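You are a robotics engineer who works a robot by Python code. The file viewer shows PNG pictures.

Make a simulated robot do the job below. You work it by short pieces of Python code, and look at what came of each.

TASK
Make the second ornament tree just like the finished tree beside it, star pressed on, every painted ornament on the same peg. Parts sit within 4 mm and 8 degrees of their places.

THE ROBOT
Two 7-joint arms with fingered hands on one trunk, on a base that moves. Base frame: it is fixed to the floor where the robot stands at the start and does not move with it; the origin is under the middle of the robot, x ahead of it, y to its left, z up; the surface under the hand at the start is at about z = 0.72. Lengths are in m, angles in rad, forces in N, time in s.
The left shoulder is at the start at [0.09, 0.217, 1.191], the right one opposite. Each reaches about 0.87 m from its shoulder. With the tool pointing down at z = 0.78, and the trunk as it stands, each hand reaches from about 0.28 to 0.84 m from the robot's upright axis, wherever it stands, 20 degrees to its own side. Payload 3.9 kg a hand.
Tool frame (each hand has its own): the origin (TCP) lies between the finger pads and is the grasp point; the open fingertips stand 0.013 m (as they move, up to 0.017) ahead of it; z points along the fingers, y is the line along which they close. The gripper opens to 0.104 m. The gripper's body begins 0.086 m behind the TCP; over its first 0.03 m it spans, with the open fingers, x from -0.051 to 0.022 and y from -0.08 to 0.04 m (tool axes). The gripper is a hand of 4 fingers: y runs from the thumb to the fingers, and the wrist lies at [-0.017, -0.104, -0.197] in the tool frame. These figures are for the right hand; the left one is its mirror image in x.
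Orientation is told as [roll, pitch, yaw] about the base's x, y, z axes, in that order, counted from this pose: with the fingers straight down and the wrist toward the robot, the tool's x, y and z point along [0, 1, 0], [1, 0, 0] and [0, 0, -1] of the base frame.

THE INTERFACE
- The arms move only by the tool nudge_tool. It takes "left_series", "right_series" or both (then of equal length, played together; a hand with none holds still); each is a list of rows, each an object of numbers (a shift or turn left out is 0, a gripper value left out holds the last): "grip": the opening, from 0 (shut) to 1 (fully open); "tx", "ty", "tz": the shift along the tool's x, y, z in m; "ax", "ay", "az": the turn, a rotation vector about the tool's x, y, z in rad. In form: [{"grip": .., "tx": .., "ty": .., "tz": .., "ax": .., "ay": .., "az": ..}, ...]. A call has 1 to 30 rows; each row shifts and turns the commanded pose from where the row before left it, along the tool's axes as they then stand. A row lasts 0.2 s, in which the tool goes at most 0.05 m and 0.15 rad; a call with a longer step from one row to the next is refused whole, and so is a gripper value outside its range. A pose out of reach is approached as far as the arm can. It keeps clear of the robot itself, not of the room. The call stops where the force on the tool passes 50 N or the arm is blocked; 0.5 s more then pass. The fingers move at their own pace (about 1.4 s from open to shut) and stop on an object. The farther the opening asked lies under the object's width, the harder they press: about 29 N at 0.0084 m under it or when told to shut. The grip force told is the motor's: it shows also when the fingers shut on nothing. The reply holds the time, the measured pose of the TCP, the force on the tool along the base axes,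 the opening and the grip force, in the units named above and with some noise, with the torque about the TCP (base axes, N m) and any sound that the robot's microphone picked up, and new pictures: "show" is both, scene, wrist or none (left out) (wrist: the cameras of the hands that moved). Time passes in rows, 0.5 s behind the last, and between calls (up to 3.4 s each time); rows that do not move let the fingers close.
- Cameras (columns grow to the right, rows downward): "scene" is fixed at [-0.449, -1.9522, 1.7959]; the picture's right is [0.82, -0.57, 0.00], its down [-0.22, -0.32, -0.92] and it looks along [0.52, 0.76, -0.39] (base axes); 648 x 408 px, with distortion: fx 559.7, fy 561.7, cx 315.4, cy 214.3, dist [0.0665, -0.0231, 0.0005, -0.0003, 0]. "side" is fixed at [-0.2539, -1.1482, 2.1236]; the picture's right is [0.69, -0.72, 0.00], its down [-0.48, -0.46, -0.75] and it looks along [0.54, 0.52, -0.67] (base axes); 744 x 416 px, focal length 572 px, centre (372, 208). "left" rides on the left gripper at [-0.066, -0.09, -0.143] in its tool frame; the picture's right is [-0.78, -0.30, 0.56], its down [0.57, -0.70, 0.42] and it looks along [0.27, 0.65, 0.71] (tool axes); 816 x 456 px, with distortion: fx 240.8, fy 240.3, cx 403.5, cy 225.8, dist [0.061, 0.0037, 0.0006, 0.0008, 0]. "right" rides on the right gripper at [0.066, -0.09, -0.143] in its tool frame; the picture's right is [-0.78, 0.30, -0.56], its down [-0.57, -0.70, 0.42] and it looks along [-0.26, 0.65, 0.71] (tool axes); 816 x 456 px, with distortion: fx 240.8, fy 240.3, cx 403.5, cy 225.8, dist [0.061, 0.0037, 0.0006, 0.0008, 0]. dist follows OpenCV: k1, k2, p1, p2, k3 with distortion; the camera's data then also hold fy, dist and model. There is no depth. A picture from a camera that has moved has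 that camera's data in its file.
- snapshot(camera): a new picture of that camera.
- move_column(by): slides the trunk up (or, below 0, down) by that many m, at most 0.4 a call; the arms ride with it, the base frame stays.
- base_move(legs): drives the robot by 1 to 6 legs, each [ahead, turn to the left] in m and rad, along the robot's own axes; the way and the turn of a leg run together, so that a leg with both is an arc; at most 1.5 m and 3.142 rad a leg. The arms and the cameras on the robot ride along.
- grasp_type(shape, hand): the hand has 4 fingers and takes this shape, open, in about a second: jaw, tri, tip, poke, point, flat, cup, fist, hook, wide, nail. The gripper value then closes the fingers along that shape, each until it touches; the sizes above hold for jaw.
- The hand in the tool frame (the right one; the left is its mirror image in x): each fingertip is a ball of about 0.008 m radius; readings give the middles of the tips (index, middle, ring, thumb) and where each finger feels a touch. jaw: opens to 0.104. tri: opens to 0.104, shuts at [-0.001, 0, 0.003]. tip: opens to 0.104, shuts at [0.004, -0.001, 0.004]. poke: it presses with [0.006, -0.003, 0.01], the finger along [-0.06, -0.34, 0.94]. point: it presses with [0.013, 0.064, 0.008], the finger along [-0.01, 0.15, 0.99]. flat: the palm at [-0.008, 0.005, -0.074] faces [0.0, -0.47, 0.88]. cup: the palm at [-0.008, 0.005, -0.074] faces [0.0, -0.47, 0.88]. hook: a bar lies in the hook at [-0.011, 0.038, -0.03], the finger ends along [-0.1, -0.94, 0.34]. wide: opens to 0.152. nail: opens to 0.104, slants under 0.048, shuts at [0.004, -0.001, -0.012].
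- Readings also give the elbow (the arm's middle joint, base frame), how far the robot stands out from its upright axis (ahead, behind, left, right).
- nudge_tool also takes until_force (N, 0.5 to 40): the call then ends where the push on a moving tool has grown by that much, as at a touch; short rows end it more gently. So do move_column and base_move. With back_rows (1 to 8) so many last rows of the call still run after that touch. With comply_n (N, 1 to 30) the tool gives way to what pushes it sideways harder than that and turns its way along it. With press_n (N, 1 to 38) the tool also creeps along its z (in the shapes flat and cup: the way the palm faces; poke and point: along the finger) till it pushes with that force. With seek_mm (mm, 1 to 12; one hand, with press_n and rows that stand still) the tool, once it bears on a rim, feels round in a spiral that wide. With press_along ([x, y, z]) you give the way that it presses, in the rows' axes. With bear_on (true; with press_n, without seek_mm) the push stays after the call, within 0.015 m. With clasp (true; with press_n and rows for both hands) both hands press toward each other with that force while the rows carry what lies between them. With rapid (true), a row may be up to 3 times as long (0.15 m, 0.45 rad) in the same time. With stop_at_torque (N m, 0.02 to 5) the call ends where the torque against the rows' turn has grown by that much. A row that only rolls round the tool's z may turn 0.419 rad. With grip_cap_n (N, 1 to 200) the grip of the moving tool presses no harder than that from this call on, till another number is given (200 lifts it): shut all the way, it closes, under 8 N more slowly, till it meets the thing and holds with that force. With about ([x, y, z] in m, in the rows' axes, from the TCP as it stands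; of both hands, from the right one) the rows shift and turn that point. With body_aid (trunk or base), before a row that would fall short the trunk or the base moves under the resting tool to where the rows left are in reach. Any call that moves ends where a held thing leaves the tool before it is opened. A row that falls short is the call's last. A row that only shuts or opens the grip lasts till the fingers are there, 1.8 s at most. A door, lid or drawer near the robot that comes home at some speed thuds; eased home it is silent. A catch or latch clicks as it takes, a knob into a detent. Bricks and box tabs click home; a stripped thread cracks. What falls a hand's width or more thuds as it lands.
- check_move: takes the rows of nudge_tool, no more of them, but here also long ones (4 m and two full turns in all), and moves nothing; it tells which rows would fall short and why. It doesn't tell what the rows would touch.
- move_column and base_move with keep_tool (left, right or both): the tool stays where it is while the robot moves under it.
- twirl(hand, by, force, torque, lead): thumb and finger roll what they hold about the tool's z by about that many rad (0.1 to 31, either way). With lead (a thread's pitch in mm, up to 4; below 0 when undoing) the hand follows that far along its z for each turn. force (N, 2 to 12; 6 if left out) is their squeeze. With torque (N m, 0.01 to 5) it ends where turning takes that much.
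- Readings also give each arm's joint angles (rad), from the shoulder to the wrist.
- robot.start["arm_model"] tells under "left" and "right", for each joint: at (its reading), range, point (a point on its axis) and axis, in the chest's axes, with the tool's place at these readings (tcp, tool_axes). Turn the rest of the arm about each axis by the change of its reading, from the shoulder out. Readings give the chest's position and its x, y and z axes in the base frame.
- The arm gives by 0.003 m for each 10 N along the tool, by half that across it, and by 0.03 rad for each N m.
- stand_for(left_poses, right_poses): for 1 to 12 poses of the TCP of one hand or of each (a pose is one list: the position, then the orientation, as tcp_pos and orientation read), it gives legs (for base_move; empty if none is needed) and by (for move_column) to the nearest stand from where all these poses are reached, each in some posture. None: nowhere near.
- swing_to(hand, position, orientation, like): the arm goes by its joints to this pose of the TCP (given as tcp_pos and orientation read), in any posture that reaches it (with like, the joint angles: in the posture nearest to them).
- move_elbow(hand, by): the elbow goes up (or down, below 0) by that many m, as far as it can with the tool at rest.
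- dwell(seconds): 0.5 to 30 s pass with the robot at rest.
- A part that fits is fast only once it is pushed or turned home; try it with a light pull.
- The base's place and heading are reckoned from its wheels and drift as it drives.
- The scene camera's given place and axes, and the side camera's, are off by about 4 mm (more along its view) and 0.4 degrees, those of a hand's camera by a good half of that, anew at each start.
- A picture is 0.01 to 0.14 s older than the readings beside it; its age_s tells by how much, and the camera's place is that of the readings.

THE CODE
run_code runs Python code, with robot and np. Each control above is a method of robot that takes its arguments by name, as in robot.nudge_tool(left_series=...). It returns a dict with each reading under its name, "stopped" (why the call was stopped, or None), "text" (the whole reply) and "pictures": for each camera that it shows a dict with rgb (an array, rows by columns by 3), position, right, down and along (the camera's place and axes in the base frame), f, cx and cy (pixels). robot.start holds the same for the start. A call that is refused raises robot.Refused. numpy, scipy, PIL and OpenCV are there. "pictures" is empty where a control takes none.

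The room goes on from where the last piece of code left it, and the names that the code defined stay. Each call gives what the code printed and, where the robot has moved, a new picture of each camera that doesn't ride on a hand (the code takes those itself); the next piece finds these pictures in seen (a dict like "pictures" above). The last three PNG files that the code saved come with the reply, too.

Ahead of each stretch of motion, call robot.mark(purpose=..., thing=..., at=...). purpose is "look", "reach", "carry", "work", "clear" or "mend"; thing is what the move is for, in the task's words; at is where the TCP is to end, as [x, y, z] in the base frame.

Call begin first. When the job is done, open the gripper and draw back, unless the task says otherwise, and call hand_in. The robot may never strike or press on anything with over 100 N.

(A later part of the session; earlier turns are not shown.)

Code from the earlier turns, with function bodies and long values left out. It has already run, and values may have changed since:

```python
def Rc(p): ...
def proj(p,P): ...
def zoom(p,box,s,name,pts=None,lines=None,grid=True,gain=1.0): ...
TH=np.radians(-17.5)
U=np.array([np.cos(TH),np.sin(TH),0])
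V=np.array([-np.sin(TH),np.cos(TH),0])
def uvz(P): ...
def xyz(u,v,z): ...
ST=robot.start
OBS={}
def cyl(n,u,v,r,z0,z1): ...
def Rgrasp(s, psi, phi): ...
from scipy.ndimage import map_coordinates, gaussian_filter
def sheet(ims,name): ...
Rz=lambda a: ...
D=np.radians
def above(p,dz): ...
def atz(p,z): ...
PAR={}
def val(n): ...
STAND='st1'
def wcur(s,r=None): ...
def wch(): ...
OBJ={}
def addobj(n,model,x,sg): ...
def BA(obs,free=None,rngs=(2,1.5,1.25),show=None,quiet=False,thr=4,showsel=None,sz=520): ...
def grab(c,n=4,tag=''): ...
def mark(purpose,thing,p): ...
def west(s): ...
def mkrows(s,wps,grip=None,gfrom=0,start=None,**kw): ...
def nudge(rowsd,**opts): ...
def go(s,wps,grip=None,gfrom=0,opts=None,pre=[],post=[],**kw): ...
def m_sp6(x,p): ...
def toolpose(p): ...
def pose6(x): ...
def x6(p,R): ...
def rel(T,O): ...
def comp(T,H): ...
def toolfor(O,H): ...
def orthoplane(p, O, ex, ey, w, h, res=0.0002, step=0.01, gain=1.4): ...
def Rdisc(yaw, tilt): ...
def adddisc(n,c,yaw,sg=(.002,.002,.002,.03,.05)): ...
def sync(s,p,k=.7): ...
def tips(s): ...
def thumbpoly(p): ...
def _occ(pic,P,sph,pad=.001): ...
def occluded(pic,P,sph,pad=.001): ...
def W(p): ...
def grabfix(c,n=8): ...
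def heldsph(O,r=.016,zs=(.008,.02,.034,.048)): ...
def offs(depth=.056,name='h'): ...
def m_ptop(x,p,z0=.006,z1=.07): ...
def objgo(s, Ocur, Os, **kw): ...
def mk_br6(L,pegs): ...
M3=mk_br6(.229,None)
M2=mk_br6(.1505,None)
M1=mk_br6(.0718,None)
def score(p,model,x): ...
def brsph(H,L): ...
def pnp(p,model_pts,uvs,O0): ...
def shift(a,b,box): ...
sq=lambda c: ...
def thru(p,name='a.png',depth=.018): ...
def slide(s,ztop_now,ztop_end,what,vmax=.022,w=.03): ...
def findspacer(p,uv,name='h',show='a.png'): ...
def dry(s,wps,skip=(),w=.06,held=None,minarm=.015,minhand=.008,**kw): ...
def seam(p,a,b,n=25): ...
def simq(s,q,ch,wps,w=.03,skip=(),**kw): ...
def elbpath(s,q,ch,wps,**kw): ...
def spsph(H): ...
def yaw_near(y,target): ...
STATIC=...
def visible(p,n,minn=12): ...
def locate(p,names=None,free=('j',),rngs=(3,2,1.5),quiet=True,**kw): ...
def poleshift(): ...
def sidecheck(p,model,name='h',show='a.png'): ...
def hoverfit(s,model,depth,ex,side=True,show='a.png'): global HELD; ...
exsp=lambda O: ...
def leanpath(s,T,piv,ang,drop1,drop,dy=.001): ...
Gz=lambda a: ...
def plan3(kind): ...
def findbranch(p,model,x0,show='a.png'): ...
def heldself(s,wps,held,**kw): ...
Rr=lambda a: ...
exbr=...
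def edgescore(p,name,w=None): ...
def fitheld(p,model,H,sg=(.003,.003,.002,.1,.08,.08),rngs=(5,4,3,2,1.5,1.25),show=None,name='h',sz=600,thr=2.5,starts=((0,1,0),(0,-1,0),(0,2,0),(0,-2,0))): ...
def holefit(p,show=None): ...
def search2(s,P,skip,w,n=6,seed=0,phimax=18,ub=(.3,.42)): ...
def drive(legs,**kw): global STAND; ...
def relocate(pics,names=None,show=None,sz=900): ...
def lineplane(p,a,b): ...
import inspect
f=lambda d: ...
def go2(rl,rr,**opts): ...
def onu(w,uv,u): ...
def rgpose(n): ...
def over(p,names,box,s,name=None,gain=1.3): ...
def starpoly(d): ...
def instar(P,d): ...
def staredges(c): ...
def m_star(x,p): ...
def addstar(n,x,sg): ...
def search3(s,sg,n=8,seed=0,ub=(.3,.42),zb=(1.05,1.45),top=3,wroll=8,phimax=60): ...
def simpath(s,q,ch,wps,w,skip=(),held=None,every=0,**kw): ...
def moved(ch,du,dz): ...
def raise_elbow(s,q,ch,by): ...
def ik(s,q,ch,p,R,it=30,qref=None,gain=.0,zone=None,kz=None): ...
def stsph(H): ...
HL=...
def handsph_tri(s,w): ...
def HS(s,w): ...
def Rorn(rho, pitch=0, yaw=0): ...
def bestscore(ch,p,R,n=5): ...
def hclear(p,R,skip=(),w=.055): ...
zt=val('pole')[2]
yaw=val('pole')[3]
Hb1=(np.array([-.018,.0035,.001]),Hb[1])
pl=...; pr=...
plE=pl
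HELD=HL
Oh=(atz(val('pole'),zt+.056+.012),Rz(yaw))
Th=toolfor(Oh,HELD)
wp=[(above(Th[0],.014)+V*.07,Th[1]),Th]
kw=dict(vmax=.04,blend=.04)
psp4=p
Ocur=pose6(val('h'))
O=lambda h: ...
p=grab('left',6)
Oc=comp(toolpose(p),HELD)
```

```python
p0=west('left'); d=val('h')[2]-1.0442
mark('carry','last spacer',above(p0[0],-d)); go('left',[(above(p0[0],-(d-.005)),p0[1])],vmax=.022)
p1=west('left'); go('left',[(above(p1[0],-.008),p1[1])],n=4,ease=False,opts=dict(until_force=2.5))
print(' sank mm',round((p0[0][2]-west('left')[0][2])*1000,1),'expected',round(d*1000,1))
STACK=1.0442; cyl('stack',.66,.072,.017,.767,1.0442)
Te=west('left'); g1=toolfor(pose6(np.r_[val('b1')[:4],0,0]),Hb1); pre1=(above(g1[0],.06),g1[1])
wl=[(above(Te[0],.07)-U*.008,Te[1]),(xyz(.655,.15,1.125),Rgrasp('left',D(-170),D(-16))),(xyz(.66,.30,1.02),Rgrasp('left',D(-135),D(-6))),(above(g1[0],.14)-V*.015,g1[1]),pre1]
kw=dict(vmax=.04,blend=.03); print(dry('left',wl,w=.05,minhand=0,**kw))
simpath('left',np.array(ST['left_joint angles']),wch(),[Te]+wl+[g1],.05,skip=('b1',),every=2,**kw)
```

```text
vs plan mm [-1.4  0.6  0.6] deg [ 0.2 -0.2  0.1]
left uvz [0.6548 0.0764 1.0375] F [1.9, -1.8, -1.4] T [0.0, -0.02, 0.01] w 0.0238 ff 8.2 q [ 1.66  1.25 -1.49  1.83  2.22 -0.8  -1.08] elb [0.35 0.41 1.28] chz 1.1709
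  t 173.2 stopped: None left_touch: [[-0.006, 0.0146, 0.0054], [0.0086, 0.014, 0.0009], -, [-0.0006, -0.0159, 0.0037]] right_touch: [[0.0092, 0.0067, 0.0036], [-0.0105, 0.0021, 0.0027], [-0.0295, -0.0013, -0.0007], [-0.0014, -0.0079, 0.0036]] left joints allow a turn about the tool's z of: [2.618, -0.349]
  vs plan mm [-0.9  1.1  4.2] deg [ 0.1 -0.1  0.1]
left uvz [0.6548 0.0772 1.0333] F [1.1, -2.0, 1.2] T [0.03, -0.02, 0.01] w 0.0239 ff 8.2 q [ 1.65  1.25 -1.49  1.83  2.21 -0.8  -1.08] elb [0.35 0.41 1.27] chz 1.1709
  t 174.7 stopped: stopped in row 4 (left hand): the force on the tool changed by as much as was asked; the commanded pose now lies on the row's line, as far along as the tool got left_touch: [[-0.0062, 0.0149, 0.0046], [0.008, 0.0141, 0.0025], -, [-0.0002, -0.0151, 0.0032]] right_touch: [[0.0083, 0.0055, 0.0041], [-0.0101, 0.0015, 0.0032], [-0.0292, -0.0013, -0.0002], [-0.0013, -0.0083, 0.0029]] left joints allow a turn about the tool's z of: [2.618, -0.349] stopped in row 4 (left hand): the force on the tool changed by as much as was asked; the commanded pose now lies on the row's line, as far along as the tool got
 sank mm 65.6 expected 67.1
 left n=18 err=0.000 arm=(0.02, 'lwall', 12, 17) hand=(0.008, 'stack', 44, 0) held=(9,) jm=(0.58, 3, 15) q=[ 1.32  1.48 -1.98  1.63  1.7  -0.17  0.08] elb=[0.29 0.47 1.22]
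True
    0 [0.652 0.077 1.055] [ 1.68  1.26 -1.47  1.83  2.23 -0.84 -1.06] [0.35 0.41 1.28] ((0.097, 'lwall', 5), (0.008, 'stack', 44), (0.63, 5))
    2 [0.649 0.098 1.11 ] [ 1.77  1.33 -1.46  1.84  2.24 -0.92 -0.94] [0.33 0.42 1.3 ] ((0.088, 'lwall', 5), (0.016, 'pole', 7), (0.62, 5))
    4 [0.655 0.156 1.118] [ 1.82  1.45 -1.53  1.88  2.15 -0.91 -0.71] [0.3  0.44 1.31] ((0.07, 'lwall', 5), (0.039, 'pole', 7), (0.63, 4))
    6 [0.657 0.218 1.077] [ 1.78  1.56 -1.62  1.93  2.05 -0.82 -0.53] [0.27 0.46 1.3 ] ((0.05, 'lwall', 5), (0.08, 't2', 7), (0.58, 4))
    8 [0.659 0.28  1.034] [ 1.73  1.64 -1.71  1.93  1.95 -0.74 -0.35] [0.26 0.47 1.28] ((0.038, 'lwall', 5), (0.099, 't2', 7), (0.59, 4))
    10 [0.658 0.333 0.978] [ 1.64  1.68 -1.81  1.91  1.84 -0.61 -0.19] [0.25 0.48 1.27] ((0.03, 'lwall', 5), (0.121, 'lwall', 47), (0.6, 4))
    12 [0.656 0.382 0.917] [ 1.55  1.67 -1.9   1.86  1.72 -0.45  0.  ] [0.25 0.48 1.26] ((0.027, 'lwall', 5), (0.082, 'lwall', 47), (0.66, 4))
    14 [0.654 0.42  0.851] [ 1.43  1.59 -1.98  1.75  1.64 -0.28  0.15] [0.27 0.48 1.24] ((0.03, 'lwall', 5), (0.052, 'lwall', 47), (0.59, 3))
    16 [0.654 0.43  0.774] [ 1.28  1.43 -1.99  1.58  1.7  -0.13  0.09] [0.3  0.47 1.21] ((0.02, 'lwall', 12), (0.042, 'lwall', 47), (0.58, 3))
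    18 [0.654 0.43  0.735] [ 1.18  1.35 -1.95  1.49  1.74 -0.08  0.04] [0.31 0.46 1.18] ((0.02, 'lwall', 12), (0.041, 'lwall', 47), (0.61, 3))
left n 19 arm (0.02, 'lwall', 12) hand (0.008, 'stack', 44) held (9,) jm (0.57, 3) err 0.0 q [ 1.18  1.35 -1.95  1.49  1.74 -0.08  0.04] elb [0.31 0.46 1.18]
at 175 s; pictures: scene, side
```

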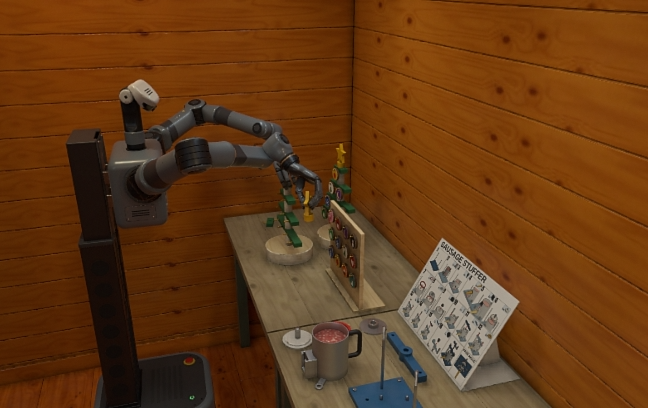

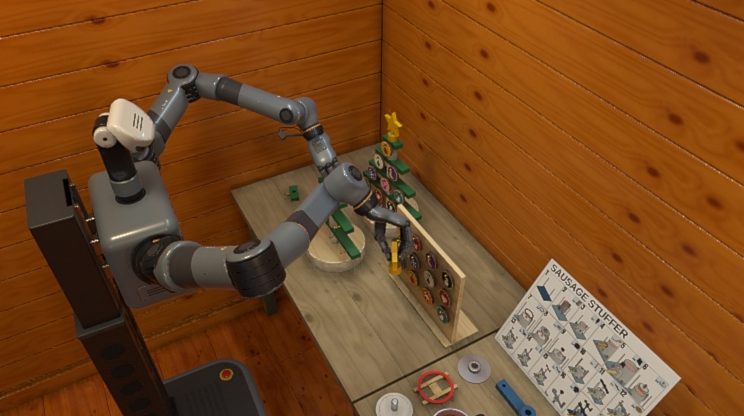

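```python
G1=Rgrasp('left',val('b1')[3]-TH-np.pi/2,D(-7)); Ob1=pose6(np.r_[val('b1')[:4],0,0])
TIPL=np.array([.001,.0035,.008])
def g1for(O): 
    R=Rgrasp('left',x6(*O)[3]-TH-np.pi/2,D(-7)); return (O[0]+O[1]@[0,.019,-.007]-R@TIPL,R)
g1=g1for(Ob1); pre1=(above(g1[0],.06),g1[1])
wl=[(above(Te[0],.07)-U*.008,Te[1]),(xyz(.655,.15,1.125),Rgrasp('left',D(-170),D(-18))),(xyz(.66,.30,1.02),Rgrasp('left',D(-135),D(-12))),(above(g1[0],.14)-V*.015,g1[1]),pre1]
simpath('left',np.array(ST['left_joint angles']),wch(),[Te]+wl+[g1],.05,skip=('b1',),every=4,**kw)
if dry('left',wl,w=.05,minhand=0,**kw):
    mark('reach','top branch',g1[0]); rows,_=mkrows('left',wl,**kw); nudge({'left':[{'grip':.5},{}]+rows})
    p=grab('left',6,'pre b1'); locate(p,[n for n in STATIC if n!='b1']); x=findbranch(p,M1,val('b1')); zoom(p,(0,0,816,456),1.5,'b.png',gain=1.2)
```

```text
0 [0.652 0.077 1.054] [ 1.68  1.26 -1.47  1.83  2.23 -0.84 -1.06] [0.35 0.41 1.28] ((0.097, 'lwall', 5), (0.008, 'stack', 44), (0.63, 5))
    4 [0.655 0.156 1.118] [ 1.83  1.47 -1.54  1.92  2.11 -0.88 -0.7 ] [0.3  0.44 1.31] ((0.067, 'lwall', 5), (0.039, 'pole', 7), (0.6, 4))
    8 [0.659 0.282 1.032] [ 1.74  1.67 -1.75  2.01  1.77 -0.69 -0.25] [0.25 0.47 1.28] ((0.034, 'lwall', 5), (0.1, 't2', 6), (0.5, 4))
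    12 [0.656 0.382 0.916] [ 1.53  1.69 -1.93  1.94  1.34 -0.43  0.29] [0.24 0.48 1.26] ((0.024, 'lwall', 5), (0.103, 'lwall', 47), (0.58, 4))
    16 [0.654 0.429 0.774] [ 1.08  1.47 -1.84  1.62  0.74 -0.15  0.88] [0.28 0.48 1.19] ((0.028, 'lwall', 5), (0.066, 'lwall', 47), (0.72, 3))
left n 19 arm (0.024, 'lwall', 5) hand (0.008, 'stack', 44) held (9,) jm (0.5, 4) err 0.0 q [ 0.91  1.39 -1.72  1.51  0.62 -0.13  0.95] elb [0.28 0.48 1.15]
 left n=18 err=0.000 arm=(0.024, 'lwall', 5, 13) hand=(0.008, 'stack', 44, 0) held=(9,) jm=(0.5, 4, 8) q=[ 1.17  1.52 -1.9   1.67  0.85 -0.18  0.79] elb=[0.27 0.48 1.2 ]
  vs plan mm [-0.7 -1.  -1.6] deg [-0.2 -0.  -0.1]
left uvz [0.6532 0.4283 0.7933] F [0.5, -0.7, -0.4] T [0.0, 0.02, 0.01] w 0.0496 ff 0.1 q [ 1.12  1.52 -1.84  1.68  0.86 -0.19  0.76] elb [0.27 0.49 1.2 ] chz 1.1712
  t 180.9 stopped: None right_touch: [[0.0077, 0.0046, 0.0041], [-0.01, 0.0025, 0.0031], [-0.0291, -0.0013, 0.0004], [-0.0011, -0.0088, 0.0032]] left joints allow a turn about the tool's z of: [0.0, -3.142]
 located by ['m_bell'] jitter [ 1.7 -1.2 -0.7 -1.3 -1.3 -1. ]
branch vs map mm [-0.4  0.3 -0.1] yaw 0.03
at 181 s; pictures: scene, side, a.png, b.png
```

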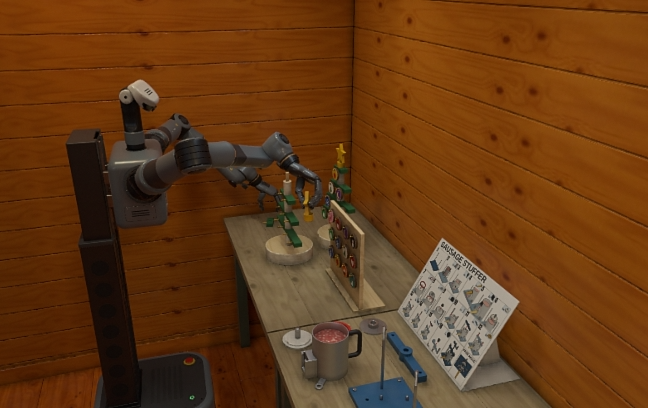

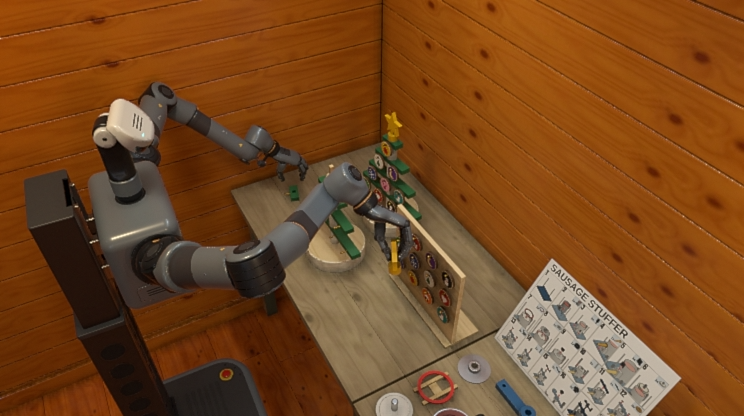

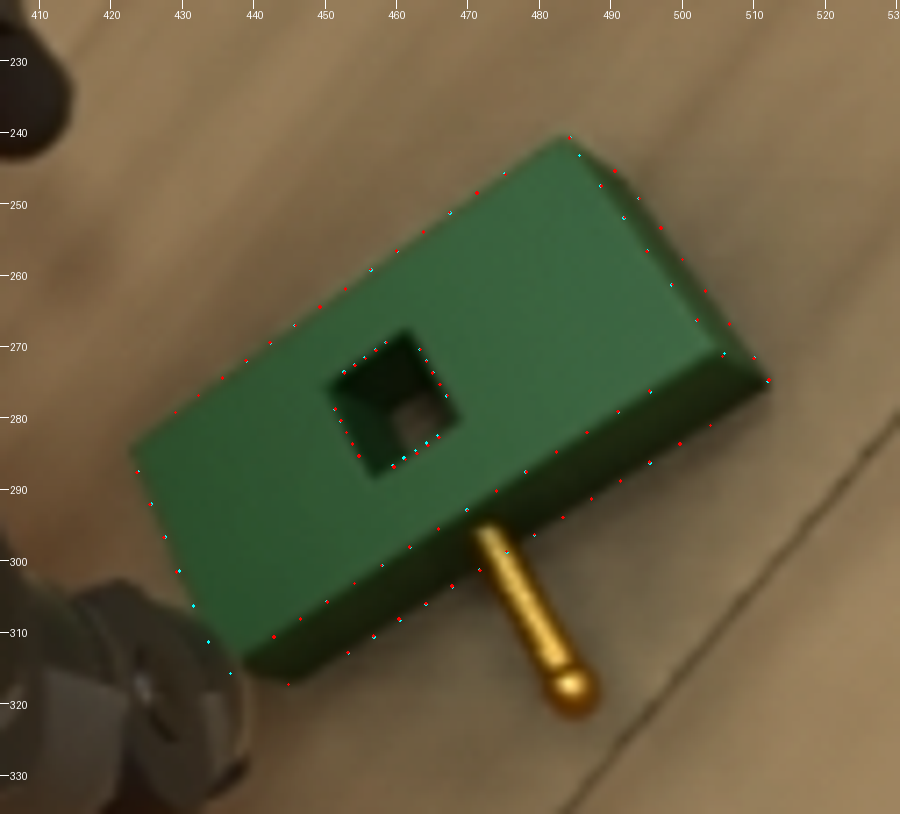

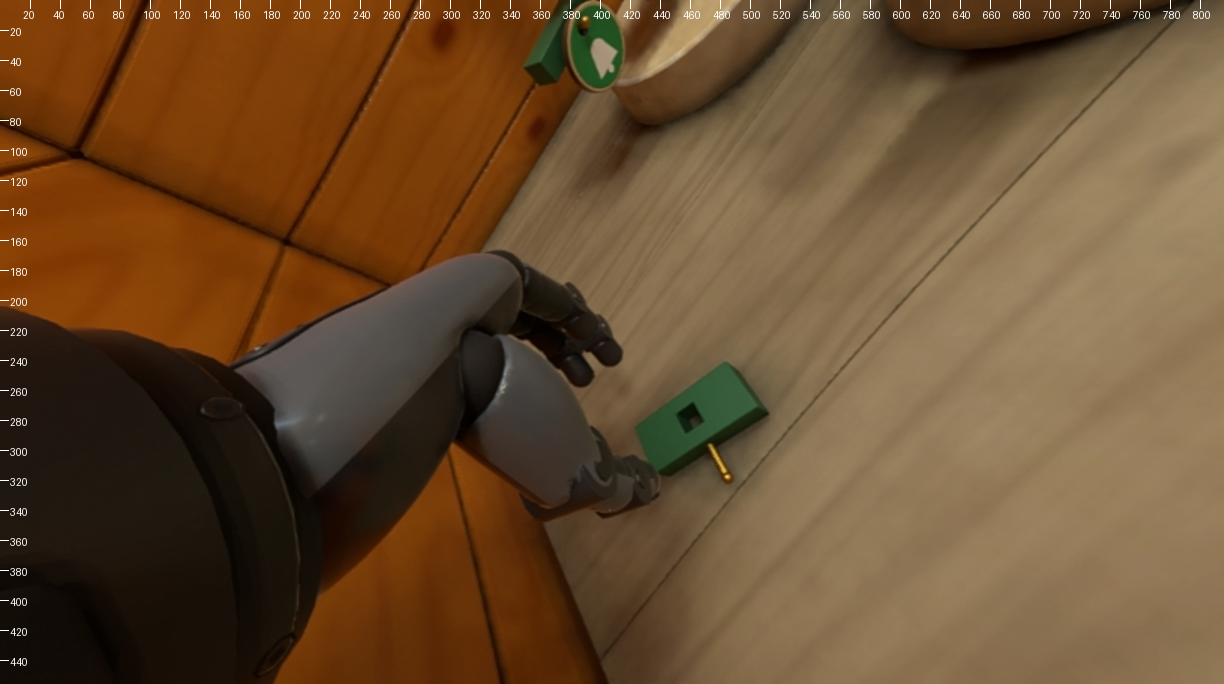

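```python
Tp=toolpose(p); g=comp(west('left'),rel(Tp,g1for(pose6(np.r_[x[:4],0,0])))); print('move mm',(uvz(g[0]-west('left')[0])*1000).round(1))
H=rel(g1for(Ob1),Ob1)
wp=[(above(g[0],.03),g[1]),g]
if dry('left',wp,skip=('b1',),w=.05,vmax=.02,blend=.01):
    mark('reach','top branch',g[0]); r=go('left',wp,vmax=.02,blend=.01,opts=dict(until_force=4))
    if not r['stopped']:
        nudge({'left':[{'grip':0},{}]},grip_cap_n=20); tips('left')
        p=grab('left',6); HELD=fitheld(p,M1,H,show='a.png',sz=800)
```

```text
move mm [  0.5   4.2 -57.5]
 left n=5 err=0.000 arm=(0.027, 'lwall', 5, 0) hand=(0.063, 'lwall', 47, 1) held=(9,) jm=(0.74, 3, 0) q=[ 0.9   1.39 -1.69  1.51  0.69 -0.14  0.87] elb=[0.28 0.48 1.15]
  vs plan mm [-0.3 -0.4 -2.3] deg [-0.2 -0.1  0.1]
left uvz [0.6538 0.4327 0.7345] F [0.0, 0.3, 0.9] T [-0.02, 0.0, -0.01] w 0.0496 ff 0.1 q [ 0.88  1.4  -1.67  1.51  0.69 -0.14  0.87] elb [0.28 0.48 1.15] chz 1.1712
  t 183.6 stopped: None right_touch: [[0.0081, 0.0049, 0.0042], [-0.0103, 0.0018, 0.0026], [-0.0292, -0.0007, 0.0001], [-0.0008, -0.0089, 0.0034]] left joints allow a turn about the tool's z of: [0.0, -2.793]
  vs plan mm [-0.5 -0.1 -1.4] deg [-0.1 -0.1  0.1]
left uvz [0.6536 0.4328 0.7346] F [0.1, -0.3, 0.6] T [0.0, 0.03, 0.01] w 0.0255 ff 20.4 q [ 0.88  1.4  -1.67  1.52  0.69 -0.14  0.87] elb [0.28 0.48 1.15] chz 1.1712
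  t 185.4 stopped: None left_mean force: [-0.08, 0.07, 0.23] left_touch: [[-0.0084, 0.0163, 0.0038], [0.0113, 0.0171, 0.0039], -, [0.0015, -0.016, 0.0029]] right_mean force: [0.1, 0.11, -0.22] right_touch: [[0.0074, 0.0047, 0.0041], [-0.0096, 0.0027, 0.0026], [-0.0287, -0.0011, -0.0005], [-0.0007, -0.0089, 0.0027]] left joints allow a turn about the tool's z of: [0.0, -2.793]
  tips [[-0.0096, 0.0205, 0.0044], [0.0107, 0.022, 0.0034], [0.0305, 0.016, -0.0002], [0.0006, -0.021, 0.0029]] ['left_touch: [[-0.0084, 0.0163, 0.0038], [0.0113, 0.0171, 0.0039], None, [0.0015, -0.016, 0.0029]]', 'right_touch: [[0.0074, 0.0047, 0.0041], [-0.0096, 0.0027, 0.0026], [-0.0287, -0.0011, -0.0005], [-0.0007, -0.0089, 0.0027]]']
 held: yaw,tilts deg [-36.1   0.7   0.7] pos [0.7474 0.1992 0.7344] in tool mm [-16.1   3.7  -0.9] score 0.86
at 185 s; pictures: scene, side, a.png
```

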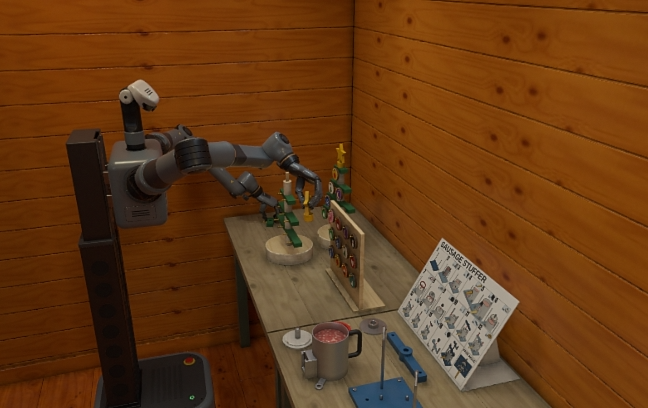

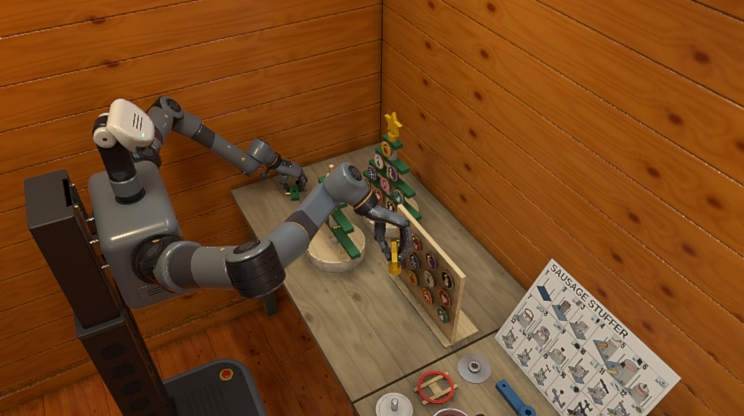

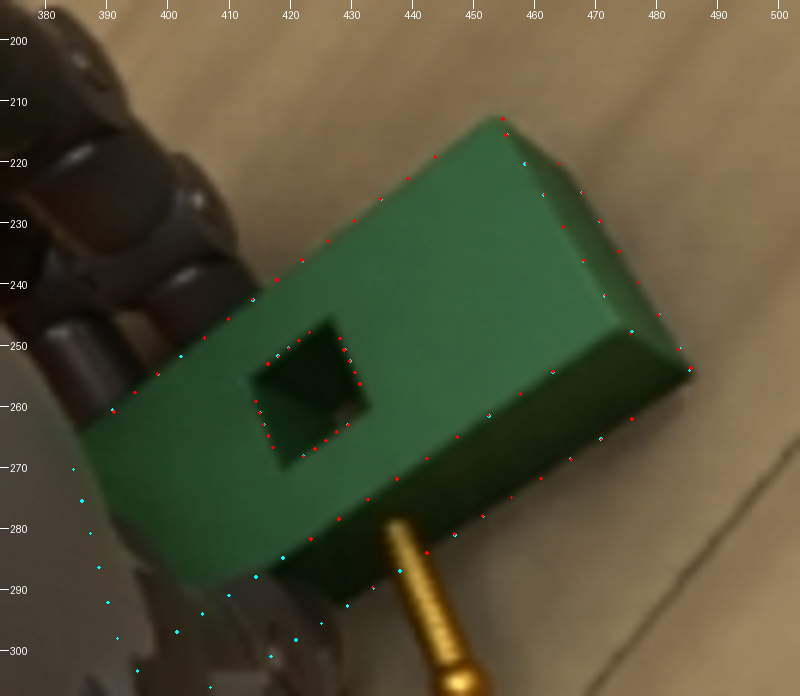

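```python
STATIC.remove('b1'); OBS.pop('b1',None)
Tw=west('left'); Oh=(atz(val('pole'),zt+.018+.012),Rz(yaw)); Th=toolfor(Oh,HELD)
wp=[(above(Tw[0],.04)+U*.005-V*.008,Tw[1]),(xyz(.70,.345,.89),Tw[1]),(xyz(.69,.20,1.10),Th[1]),(above(Th[0],.018)+V*.02,Th[1]),Th]
kw=dict(vmax=.04,blend=.04)
ok=dry('left',wp,w=.03,held=brsph(HELD,.072),minarm=.02,**kw) and heldself('left',wp,brsph(HELD,.072),**kw)>.02
if ok:
    mark('carry','top branch',Th[0]); go('left',wp,**kw)
    p=hoverfit('left',M1,.018,exbr(.072)); over(p,['polel','ptop','h'],(380,190,540,340),6,'b.png')
```

```text
left n=16 err=0.000 arm=(0.029, 'lwall', 5, 0) hand=(0.021, 'pole', 7, 15) held=(0.009, 'pole', 3, 15) jm=(0.48, 4, 13) q=[ 1.87  1.16 -1.58  2.03  1.27 -1.31  1.32] elb=[0.36 0.38 1.32]
  held vs own body 0.156; vs other arm 0.169
  vs plan mm [-0.3 -1.5 -1.4] deg [-0.  0.  0.]
left uvz [0.6559 0.0865 1.1108] F [0.2, 0.6, -0.4] T [-0.01, -0.02, -0.03] w 0.0246 ff 20.0 q [ 1.88  1.16 -1.59  2.04  1.27 -1.3   1.33] elb [0.36 0.38 1.32] chz 1.1725
  t 189.2 stopped: None left_touch: [[-0.0084, 0.0171, 0.004], [0.0112, 0.0156, 0.0038], -, [-0.0008, -0.0159, 0.0028]] right_touch: [[0.0082, 0.005, 0.0036], [-0.0108, 0.002, 0.0035], [-0.029, -0.0008, 0.0009], [-0.0015, -0.0091, 0.0032]] left joints allow a turn about the tool's z of: [2.618, -2.269]
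 located by ['rack', 'mtree', 'm_sun', 'm_moon', 'm_sock', 'm_house', 'm_pig', 'm_tree', 't4', 'polel', 'ptop'] jitter [-0.7 -0.5  0.  -4.3 -4.2  0.9]
 held: yaw,tilts deg [-17.3  -0.4  -1.3] pos [ 0.6523 -0.1342  1.1099] in tool mm [-16.9   4.5  -0.1] score 0.86
 hole mouth - pole top, uvz mm [ 3.  -3.7 10.6] yaw diff 2.1 tilt [-0.4 -1.3]
 hole mouth - pole top, uvz mm [ 3.5 -3.6  9.9] yaw diff 1.9 tilt [-0.6 -1.4]
at 189 s; pictures: scene, side, a.png, b.png
```

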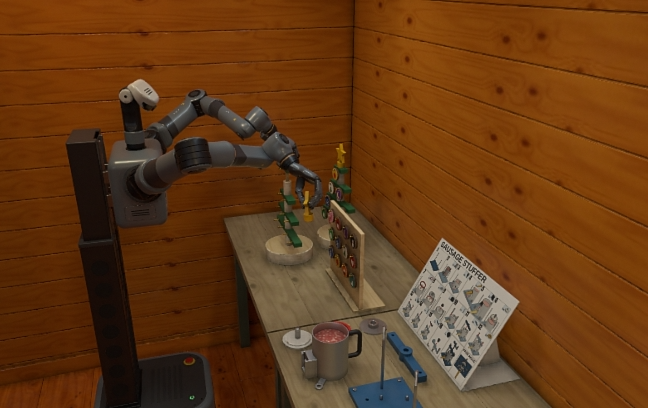

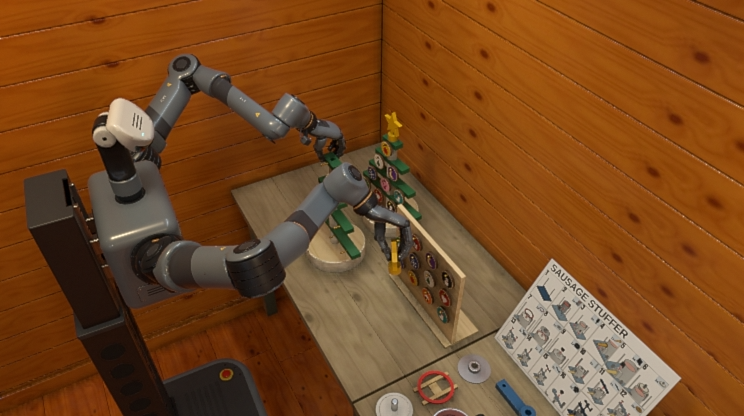

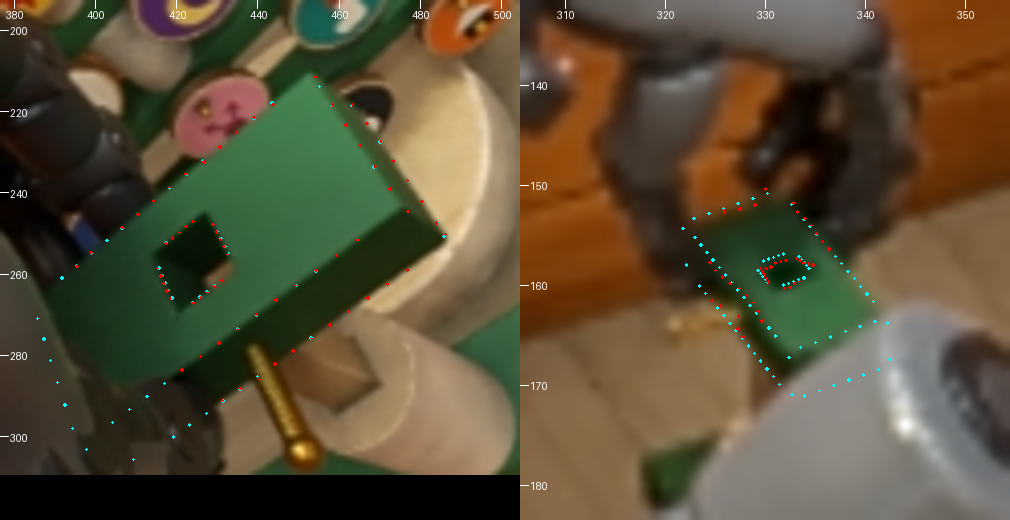

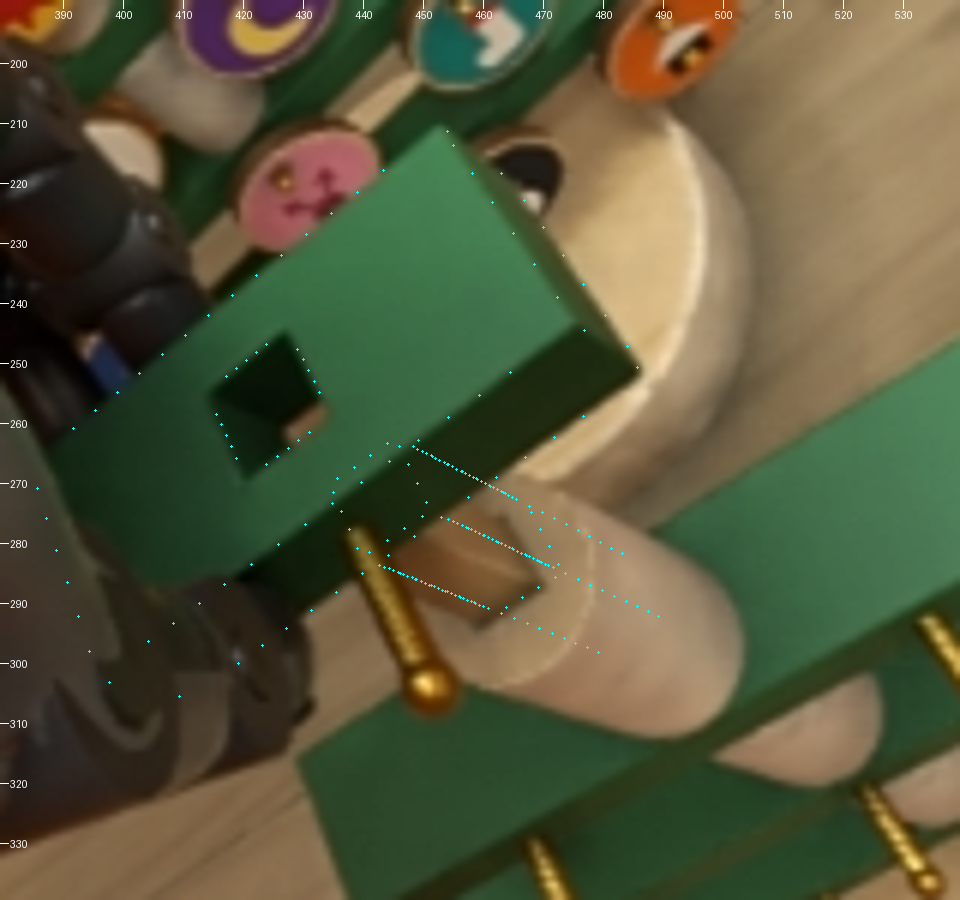

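```python
pb1=p
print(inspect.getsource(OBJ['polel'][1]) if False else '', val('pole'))
P0=val('pole')[:3]
addobj('t3',M3,[P0[0],P0[1],.9145,yaw,0,0],[.001,.001,.001,.04,.01,.01]); addobj('t2',M2,[P0[0],P0[1],.9888,yaw,0,0],[.001,.001,.001,.04,.01,.01])
psp4['extra']=[exsp(comp(toolpose(psp4),HL))]
BA([(psp4,'t2'),(plE,'t2')],free=['t2'],rngs=(4,3,2,1.5,1.25),show='a.png',sz=800)
addobj('ts4',m_sp6,[P0[0],P0[1],1.0445,yaw-D(3),0,0],[.0006,.0006,.001,.1,.002,.002])
val(p['id'])[:]=0; p['extra']=[exbr(.072)(comp(toolpose(p),HELD))]
over(p,STATIC+['t2','ts4','polel'],(330,100,816,456),3,'b.png')
```

```text
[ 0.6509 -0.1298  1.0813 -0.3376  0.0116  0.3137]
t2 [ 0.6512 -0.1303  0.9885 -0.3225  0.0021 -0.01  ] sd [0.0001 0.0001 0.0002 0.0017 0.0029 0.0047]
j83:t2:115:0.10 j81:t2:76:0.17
at 189 s; pictures: a.png, b.png
```

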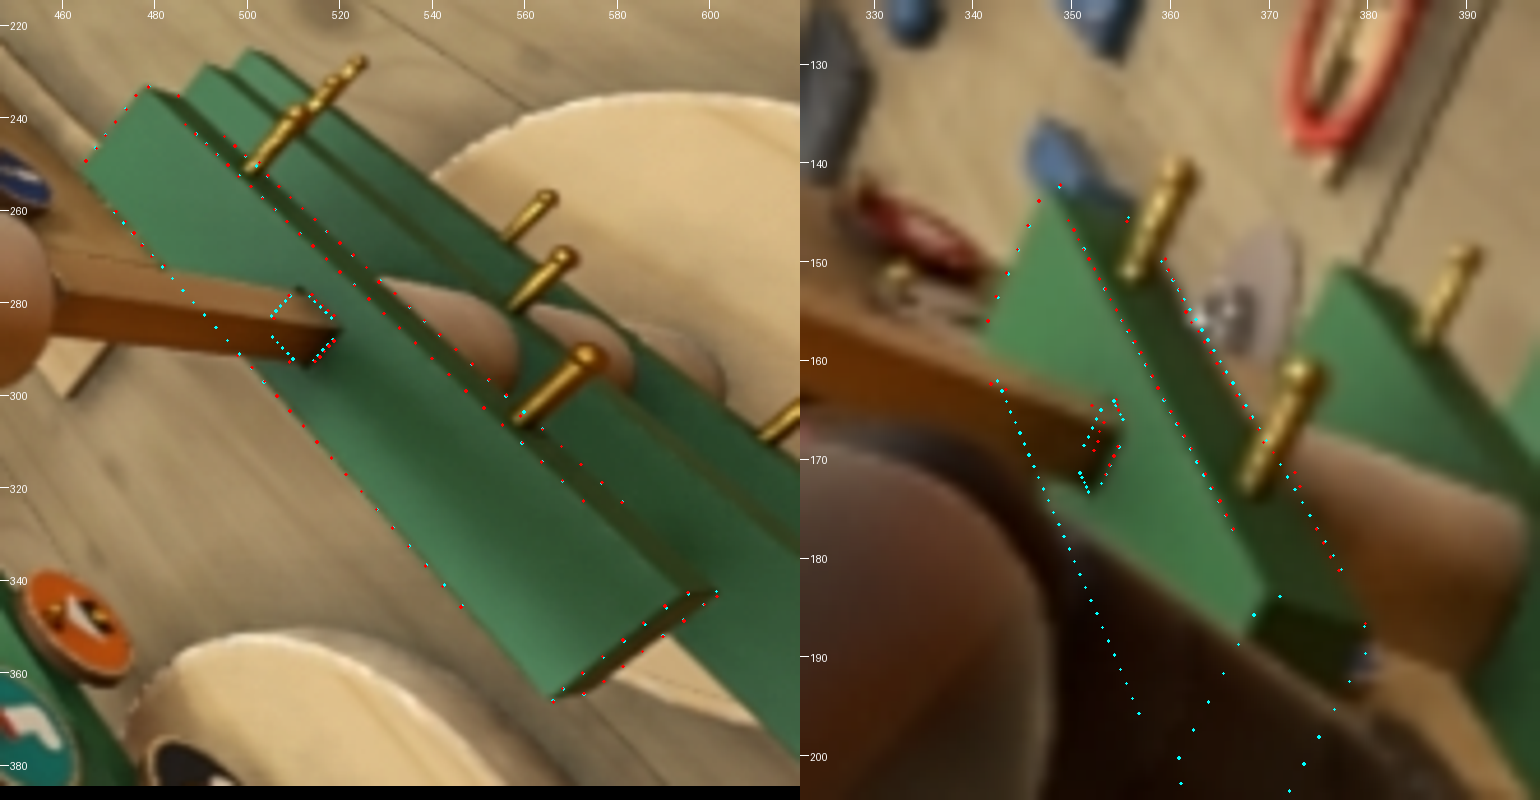

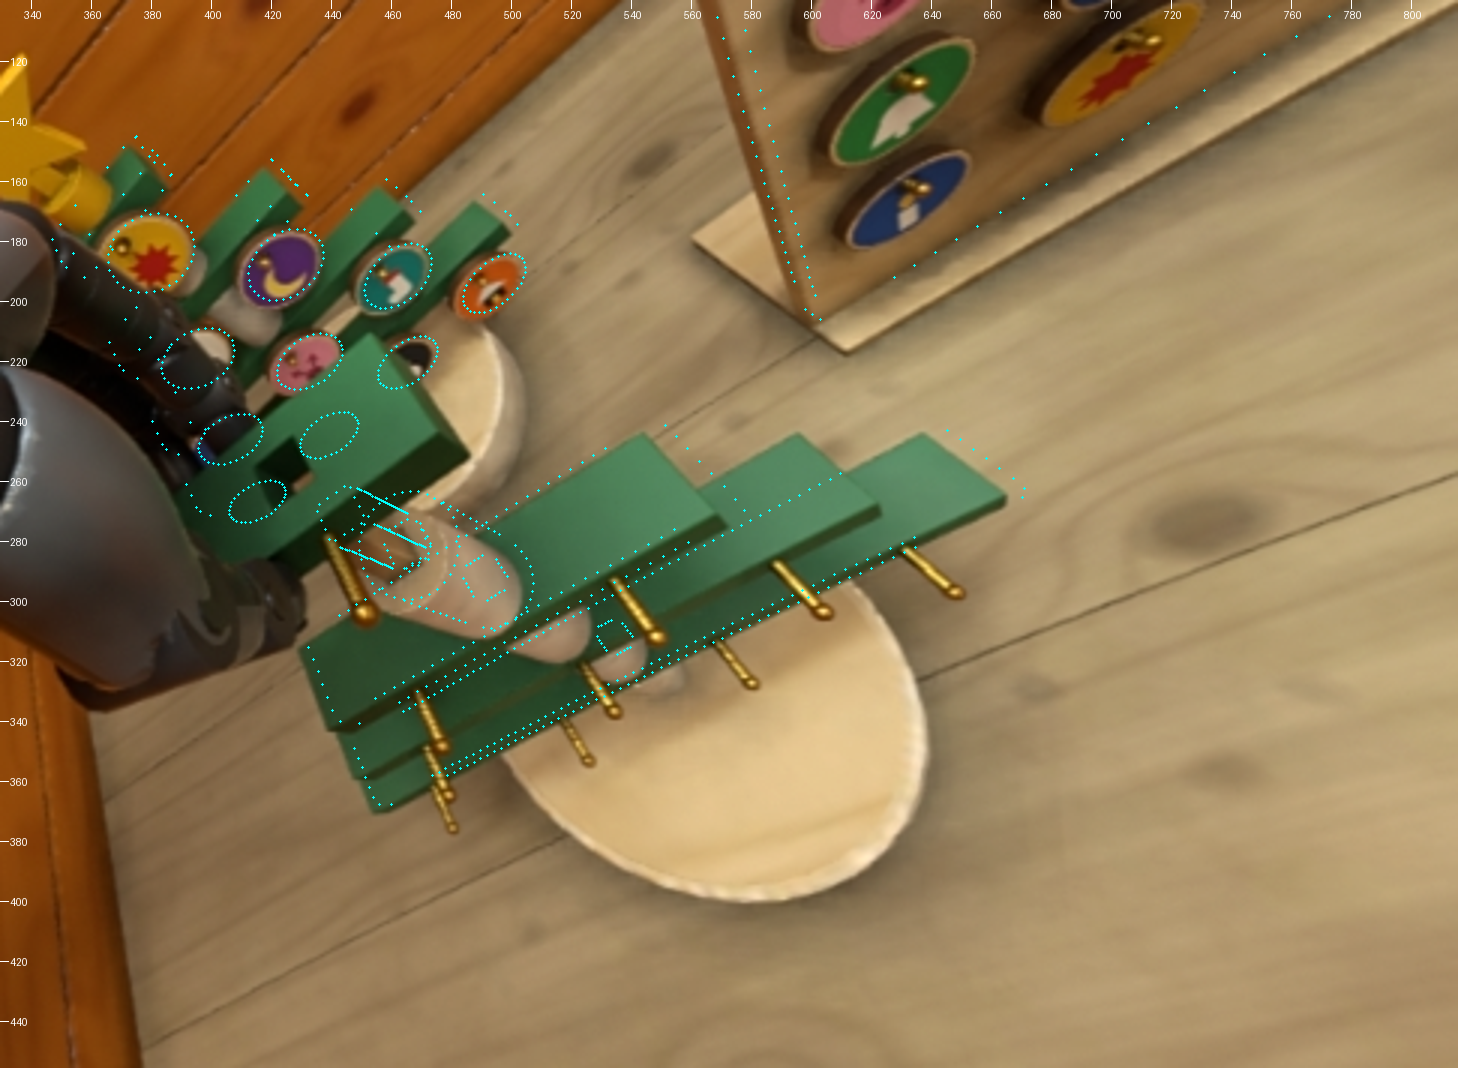

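```python
def coarse(p,names,R=.008,st=.001):
    w=W(p); Es=[]
    for n in names:
        E=OBJ[n][1](w); E=E[(E[:,6]>0)&~occluded(w,E[:,:3],w.get('occ'))&(((E[:,:3]-w['position'])@w['along'])>.04)]
        if len(E): 
            uv=proj(w,E[:,:3]); Q=(E[:,:3]-w['position'])@Rc(w).T; Es.append(E[(uv[:,0]>8)&(uv[:,0]<807)&(uv[:,1]>8)&(uv[:,1]<447)&(np.hypot(Q[:,0],Q[:,1])<2.1*Q[:,2])])
    E=np.vstack(Es); g=[gaussian_filter(p['rgb'][...,c].astype(float),.9) for c in range(3)]; G=[np.gradient(a) for a in g]
    uv=proj(w,E[:,:3]); t=proj(w,E[:,:3]+E[:,3:6]*1e-4)-uv; t/=np.linalg.norm(t,axis=1)[:,None]+1e-12; n=np.c_[-t[:,1],t[:,0]]
    best=(-1,)
    for a in np.arange(-R,R+1e-6,st):
        for b in np.arange(-R,R+1e-6,st):
            q=proj(w,E[:,:3]-a*w['right']-b*w['down']); c=[q[:,1],q[:,0]]
            s=np.sqrt(sum((map_coordinates(gx,c,order=1)*n[:,0]+map_coordinates(gy,c,order=1)*n[:,1])**2 for gy,gx in G)); s=np.minimum(s,8).mean()
            best=max(best,(s,a,b))
    val(p['id'])[:2]+=best[1:]; return best
def wide(p,s=(.004,.004)): PAR[p['id']]['s'][:]=[s[0]]*3+[s[1]]*3
wide(p); NM=['mtree','m_sun','m_moon','m_sock','m_house','m_pig','t2','t4','rack']
print(coarse(p,NM)); locate(p,NM,rngs=(2.5,2,1.5)); locate(p,NM+['ts4'],rngs=(1.5,1.25))
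BA([(p,'ts4')],free=['ts4'],rngs=(1.5,1.25),thr=2.5)
p['extra']=[]; HELD=fitheld(p,M1,HELD,rngs=(2,1.5,1.25)); offs(.018); print(uvz(toolpose(p)[0]-wcur('left',ST)[0]))
over(p,['t2','t4','ts4','polel','h'],(380,190,680,380),5,'b.png')
```

```text
(np.float64(6.557902528893176), np.float64(0.004), np.float64(-0.005))
 located by ['mtree', 'm_sun', 'm_moon', 'm_sock', 'm_house', 'm_pig', 't2', 't4', 'rack'] jitter [ 3.2 -4.5 -1.7 -0.2  0.4 -0.5]
 located by ['mtree', 'm_sun', 'm_moon', 'm_sock', 'm_house', 'm_pig', 't2', 't4', 'rack', 'ts4'] jitter [ 3.  -4.5 -1.7 -0.3 -0.  -0.6]
ts4 [ 0.651  -0.1298  1.0441 -0.3432  0.001  -0.0018] sd [0.0002 0.0001 0.0005 0.0438 0.0017 0.0017]
j88:ts4:65:0.17
 held: yaw,tilts deg [-17.1  -0.1  -1.3] pos [ 0.6511 -0.1387  1.1103] in tool mm [-16.9   4.5  -0.1] score 0.86
 hole mouth - pole top, uvz mm [ 3.2 -8.3 11. ] yaw diff 2.2 tilt [-0.1 -1.3]
[ 0.0024 -0.0062  0.0013]
at 189 s; pictures: b.png
```

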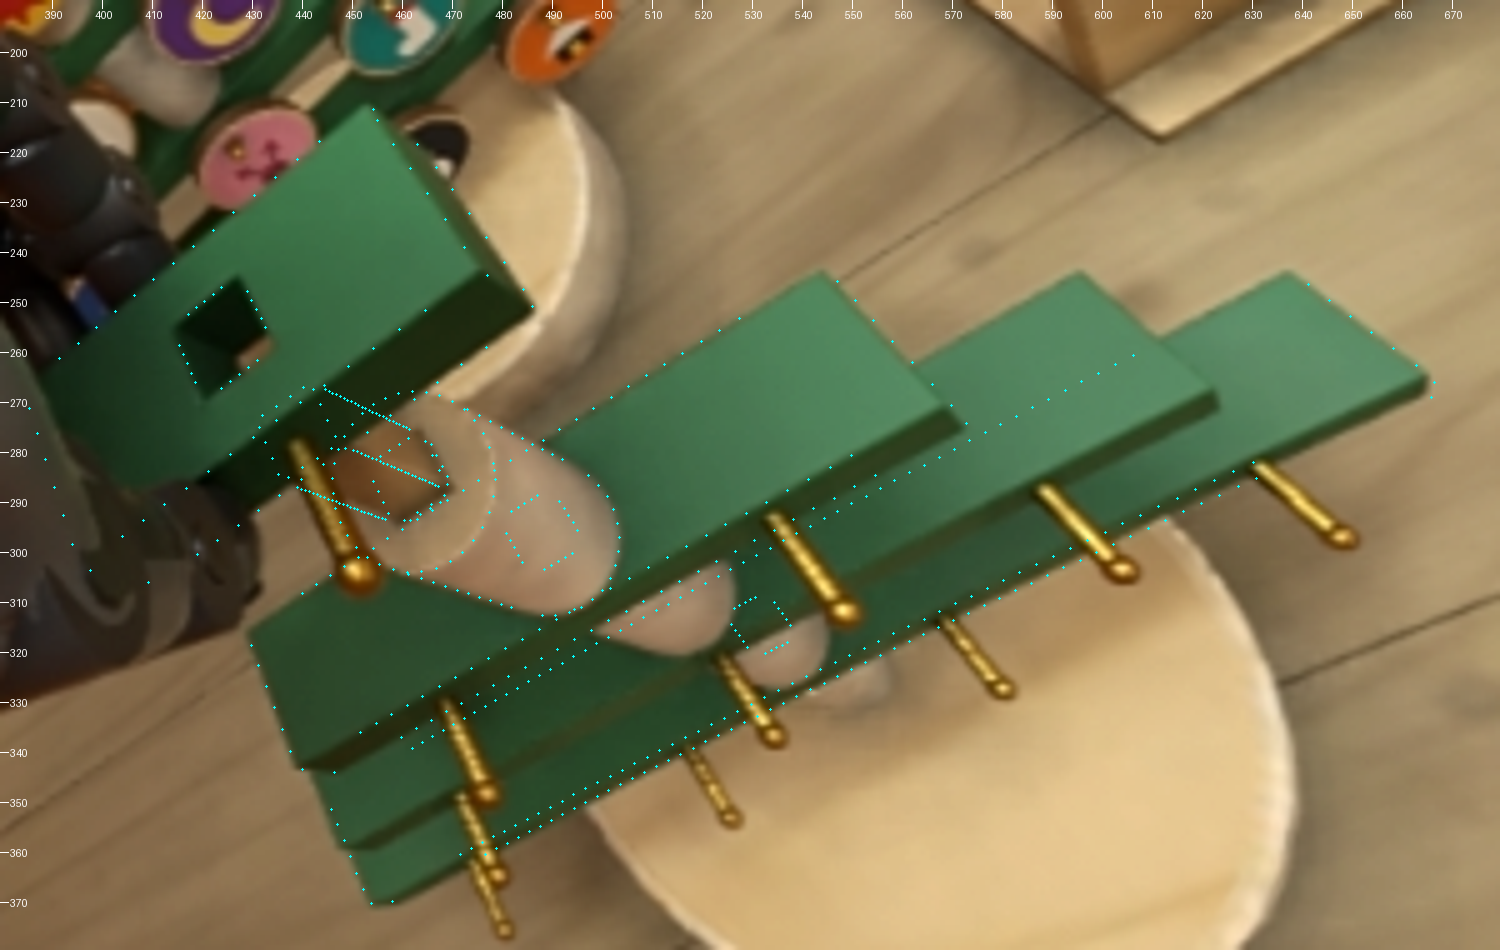

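```python
xh=val('h').copy(); sd=grabfix('side'); 
a=over(sd,['h','t2','ptop'],(312,140,352,185),16)
val('h')[:3]+=V*.0047; b=over(sd,['h','t2','ptop'],(312,140,352,185),16); val('h')[:]=xh
sheet([a,b],'a.png')
```

```text
at 189 s; pictures: a.png
```

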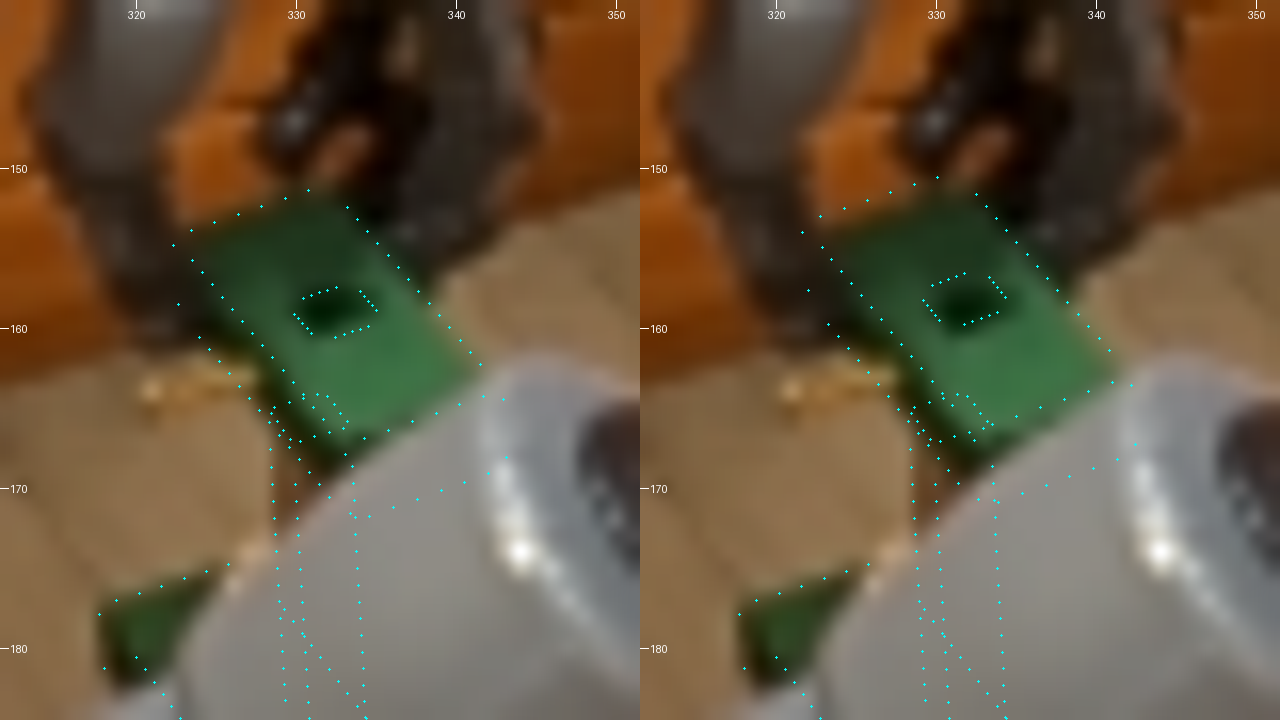

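```python
O=lambda h:(atz(val('pole'),zt+.018+h),Rz(yaw))
mark('carry','top branch',toolfor(O(-.037),HELD)[0]); objgo('left',pose6(xh),[O(.0045)],vmax=.006,wmax=.03)
jprev=val(p['id']).copy()
def look(s,names,ex=None,j0=None,n=6,tag='',crs=0.004,show=None,sz=900):
    p=grab(s,n,tag); wide(p,(.003,.003))
    if j0 is not None: val(p['id'])[:]=j0; PAR[p['id']]['m'][:]=j0
    p['extra']=[ex(toolpose(p))] if ex else []
    names=[k for k in names if visible(p,k)]
    if crs: coarse(p,names,R=crs)
    L=[(p,k) for k in names]; BA(L,free=['j'],rngs=(2,1.5,1.25),quiet=True,thr=3,show=show,sz=sz); p['extra0']=p['extra']
    print(' located by',names,'j',(val(p['id'])*1000).round(1),'score',round(np.mean([edgescore(p,k) for k in names]),2)); p['extra']=[]
    return p
p=look('left',NM+['ts4'],lambda T:exbr(.072)(comp(T,HELD)),jprev); HELD=fitheld(p,M1,HELD,rngs=(2,1.5,1.25)); offs(.018)
over(p,['t2','ts4','polel','h'],(380,190,600,350),5,'b.png')
```

```text
vs plan mm [-0.4 -0.3  1.2] deg [ 0.3 -0.1  0.3]
left uvz [0.6552 0.0941 1.1063] F [-0.5, -0.1, 0.1] T [0.03, 0.01, 0.0] w 0.0254 ff 20.1 q [ 1.86  1.19 -1.58  2.05  1.28 -1.27  1.28] elb [0.36 0.39 1.31] chz 1.1725
  t 190.7 stopped: None left_touch: [[-0.009, 0.0162, 0.0041], [0.0111, 0.0162, 0.0034], -, [-0.0001, -0.016, 0.0028]] right_touch: [[0.0084, 0.0065, 0.0035], [-0.0105, 0.002, 0.0031], [-0.0294, -0.0014, -0.0007], [-0.0014, -0.0091, 0.0026]] left joints allow a turn about the tool's z of: [2.618, -2.269]
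 located by ['mtree', 'm_sun', 'm_moon', 'm_sock', 'm_house', 'm_pig', 't2', 't4', 'rack', 'ts4'] j [ 3.7 -3.5 -2.5 -1.4  0.5 -0.8] score 0.58
 held: yaw,tilts deg [-20.4  -0.2  -0.2] pos [ 0.6516 -0.1292  1.105 ] in tool mm [-16.3   4.2  -0.3] score 0.85
 hole mouth - pole top, uvz mm [0.6 0.8 5.7] yaw diff -1.0 tilt [-0.2 -0.2]
at 191 s; pictures: scene, side, b.png
```

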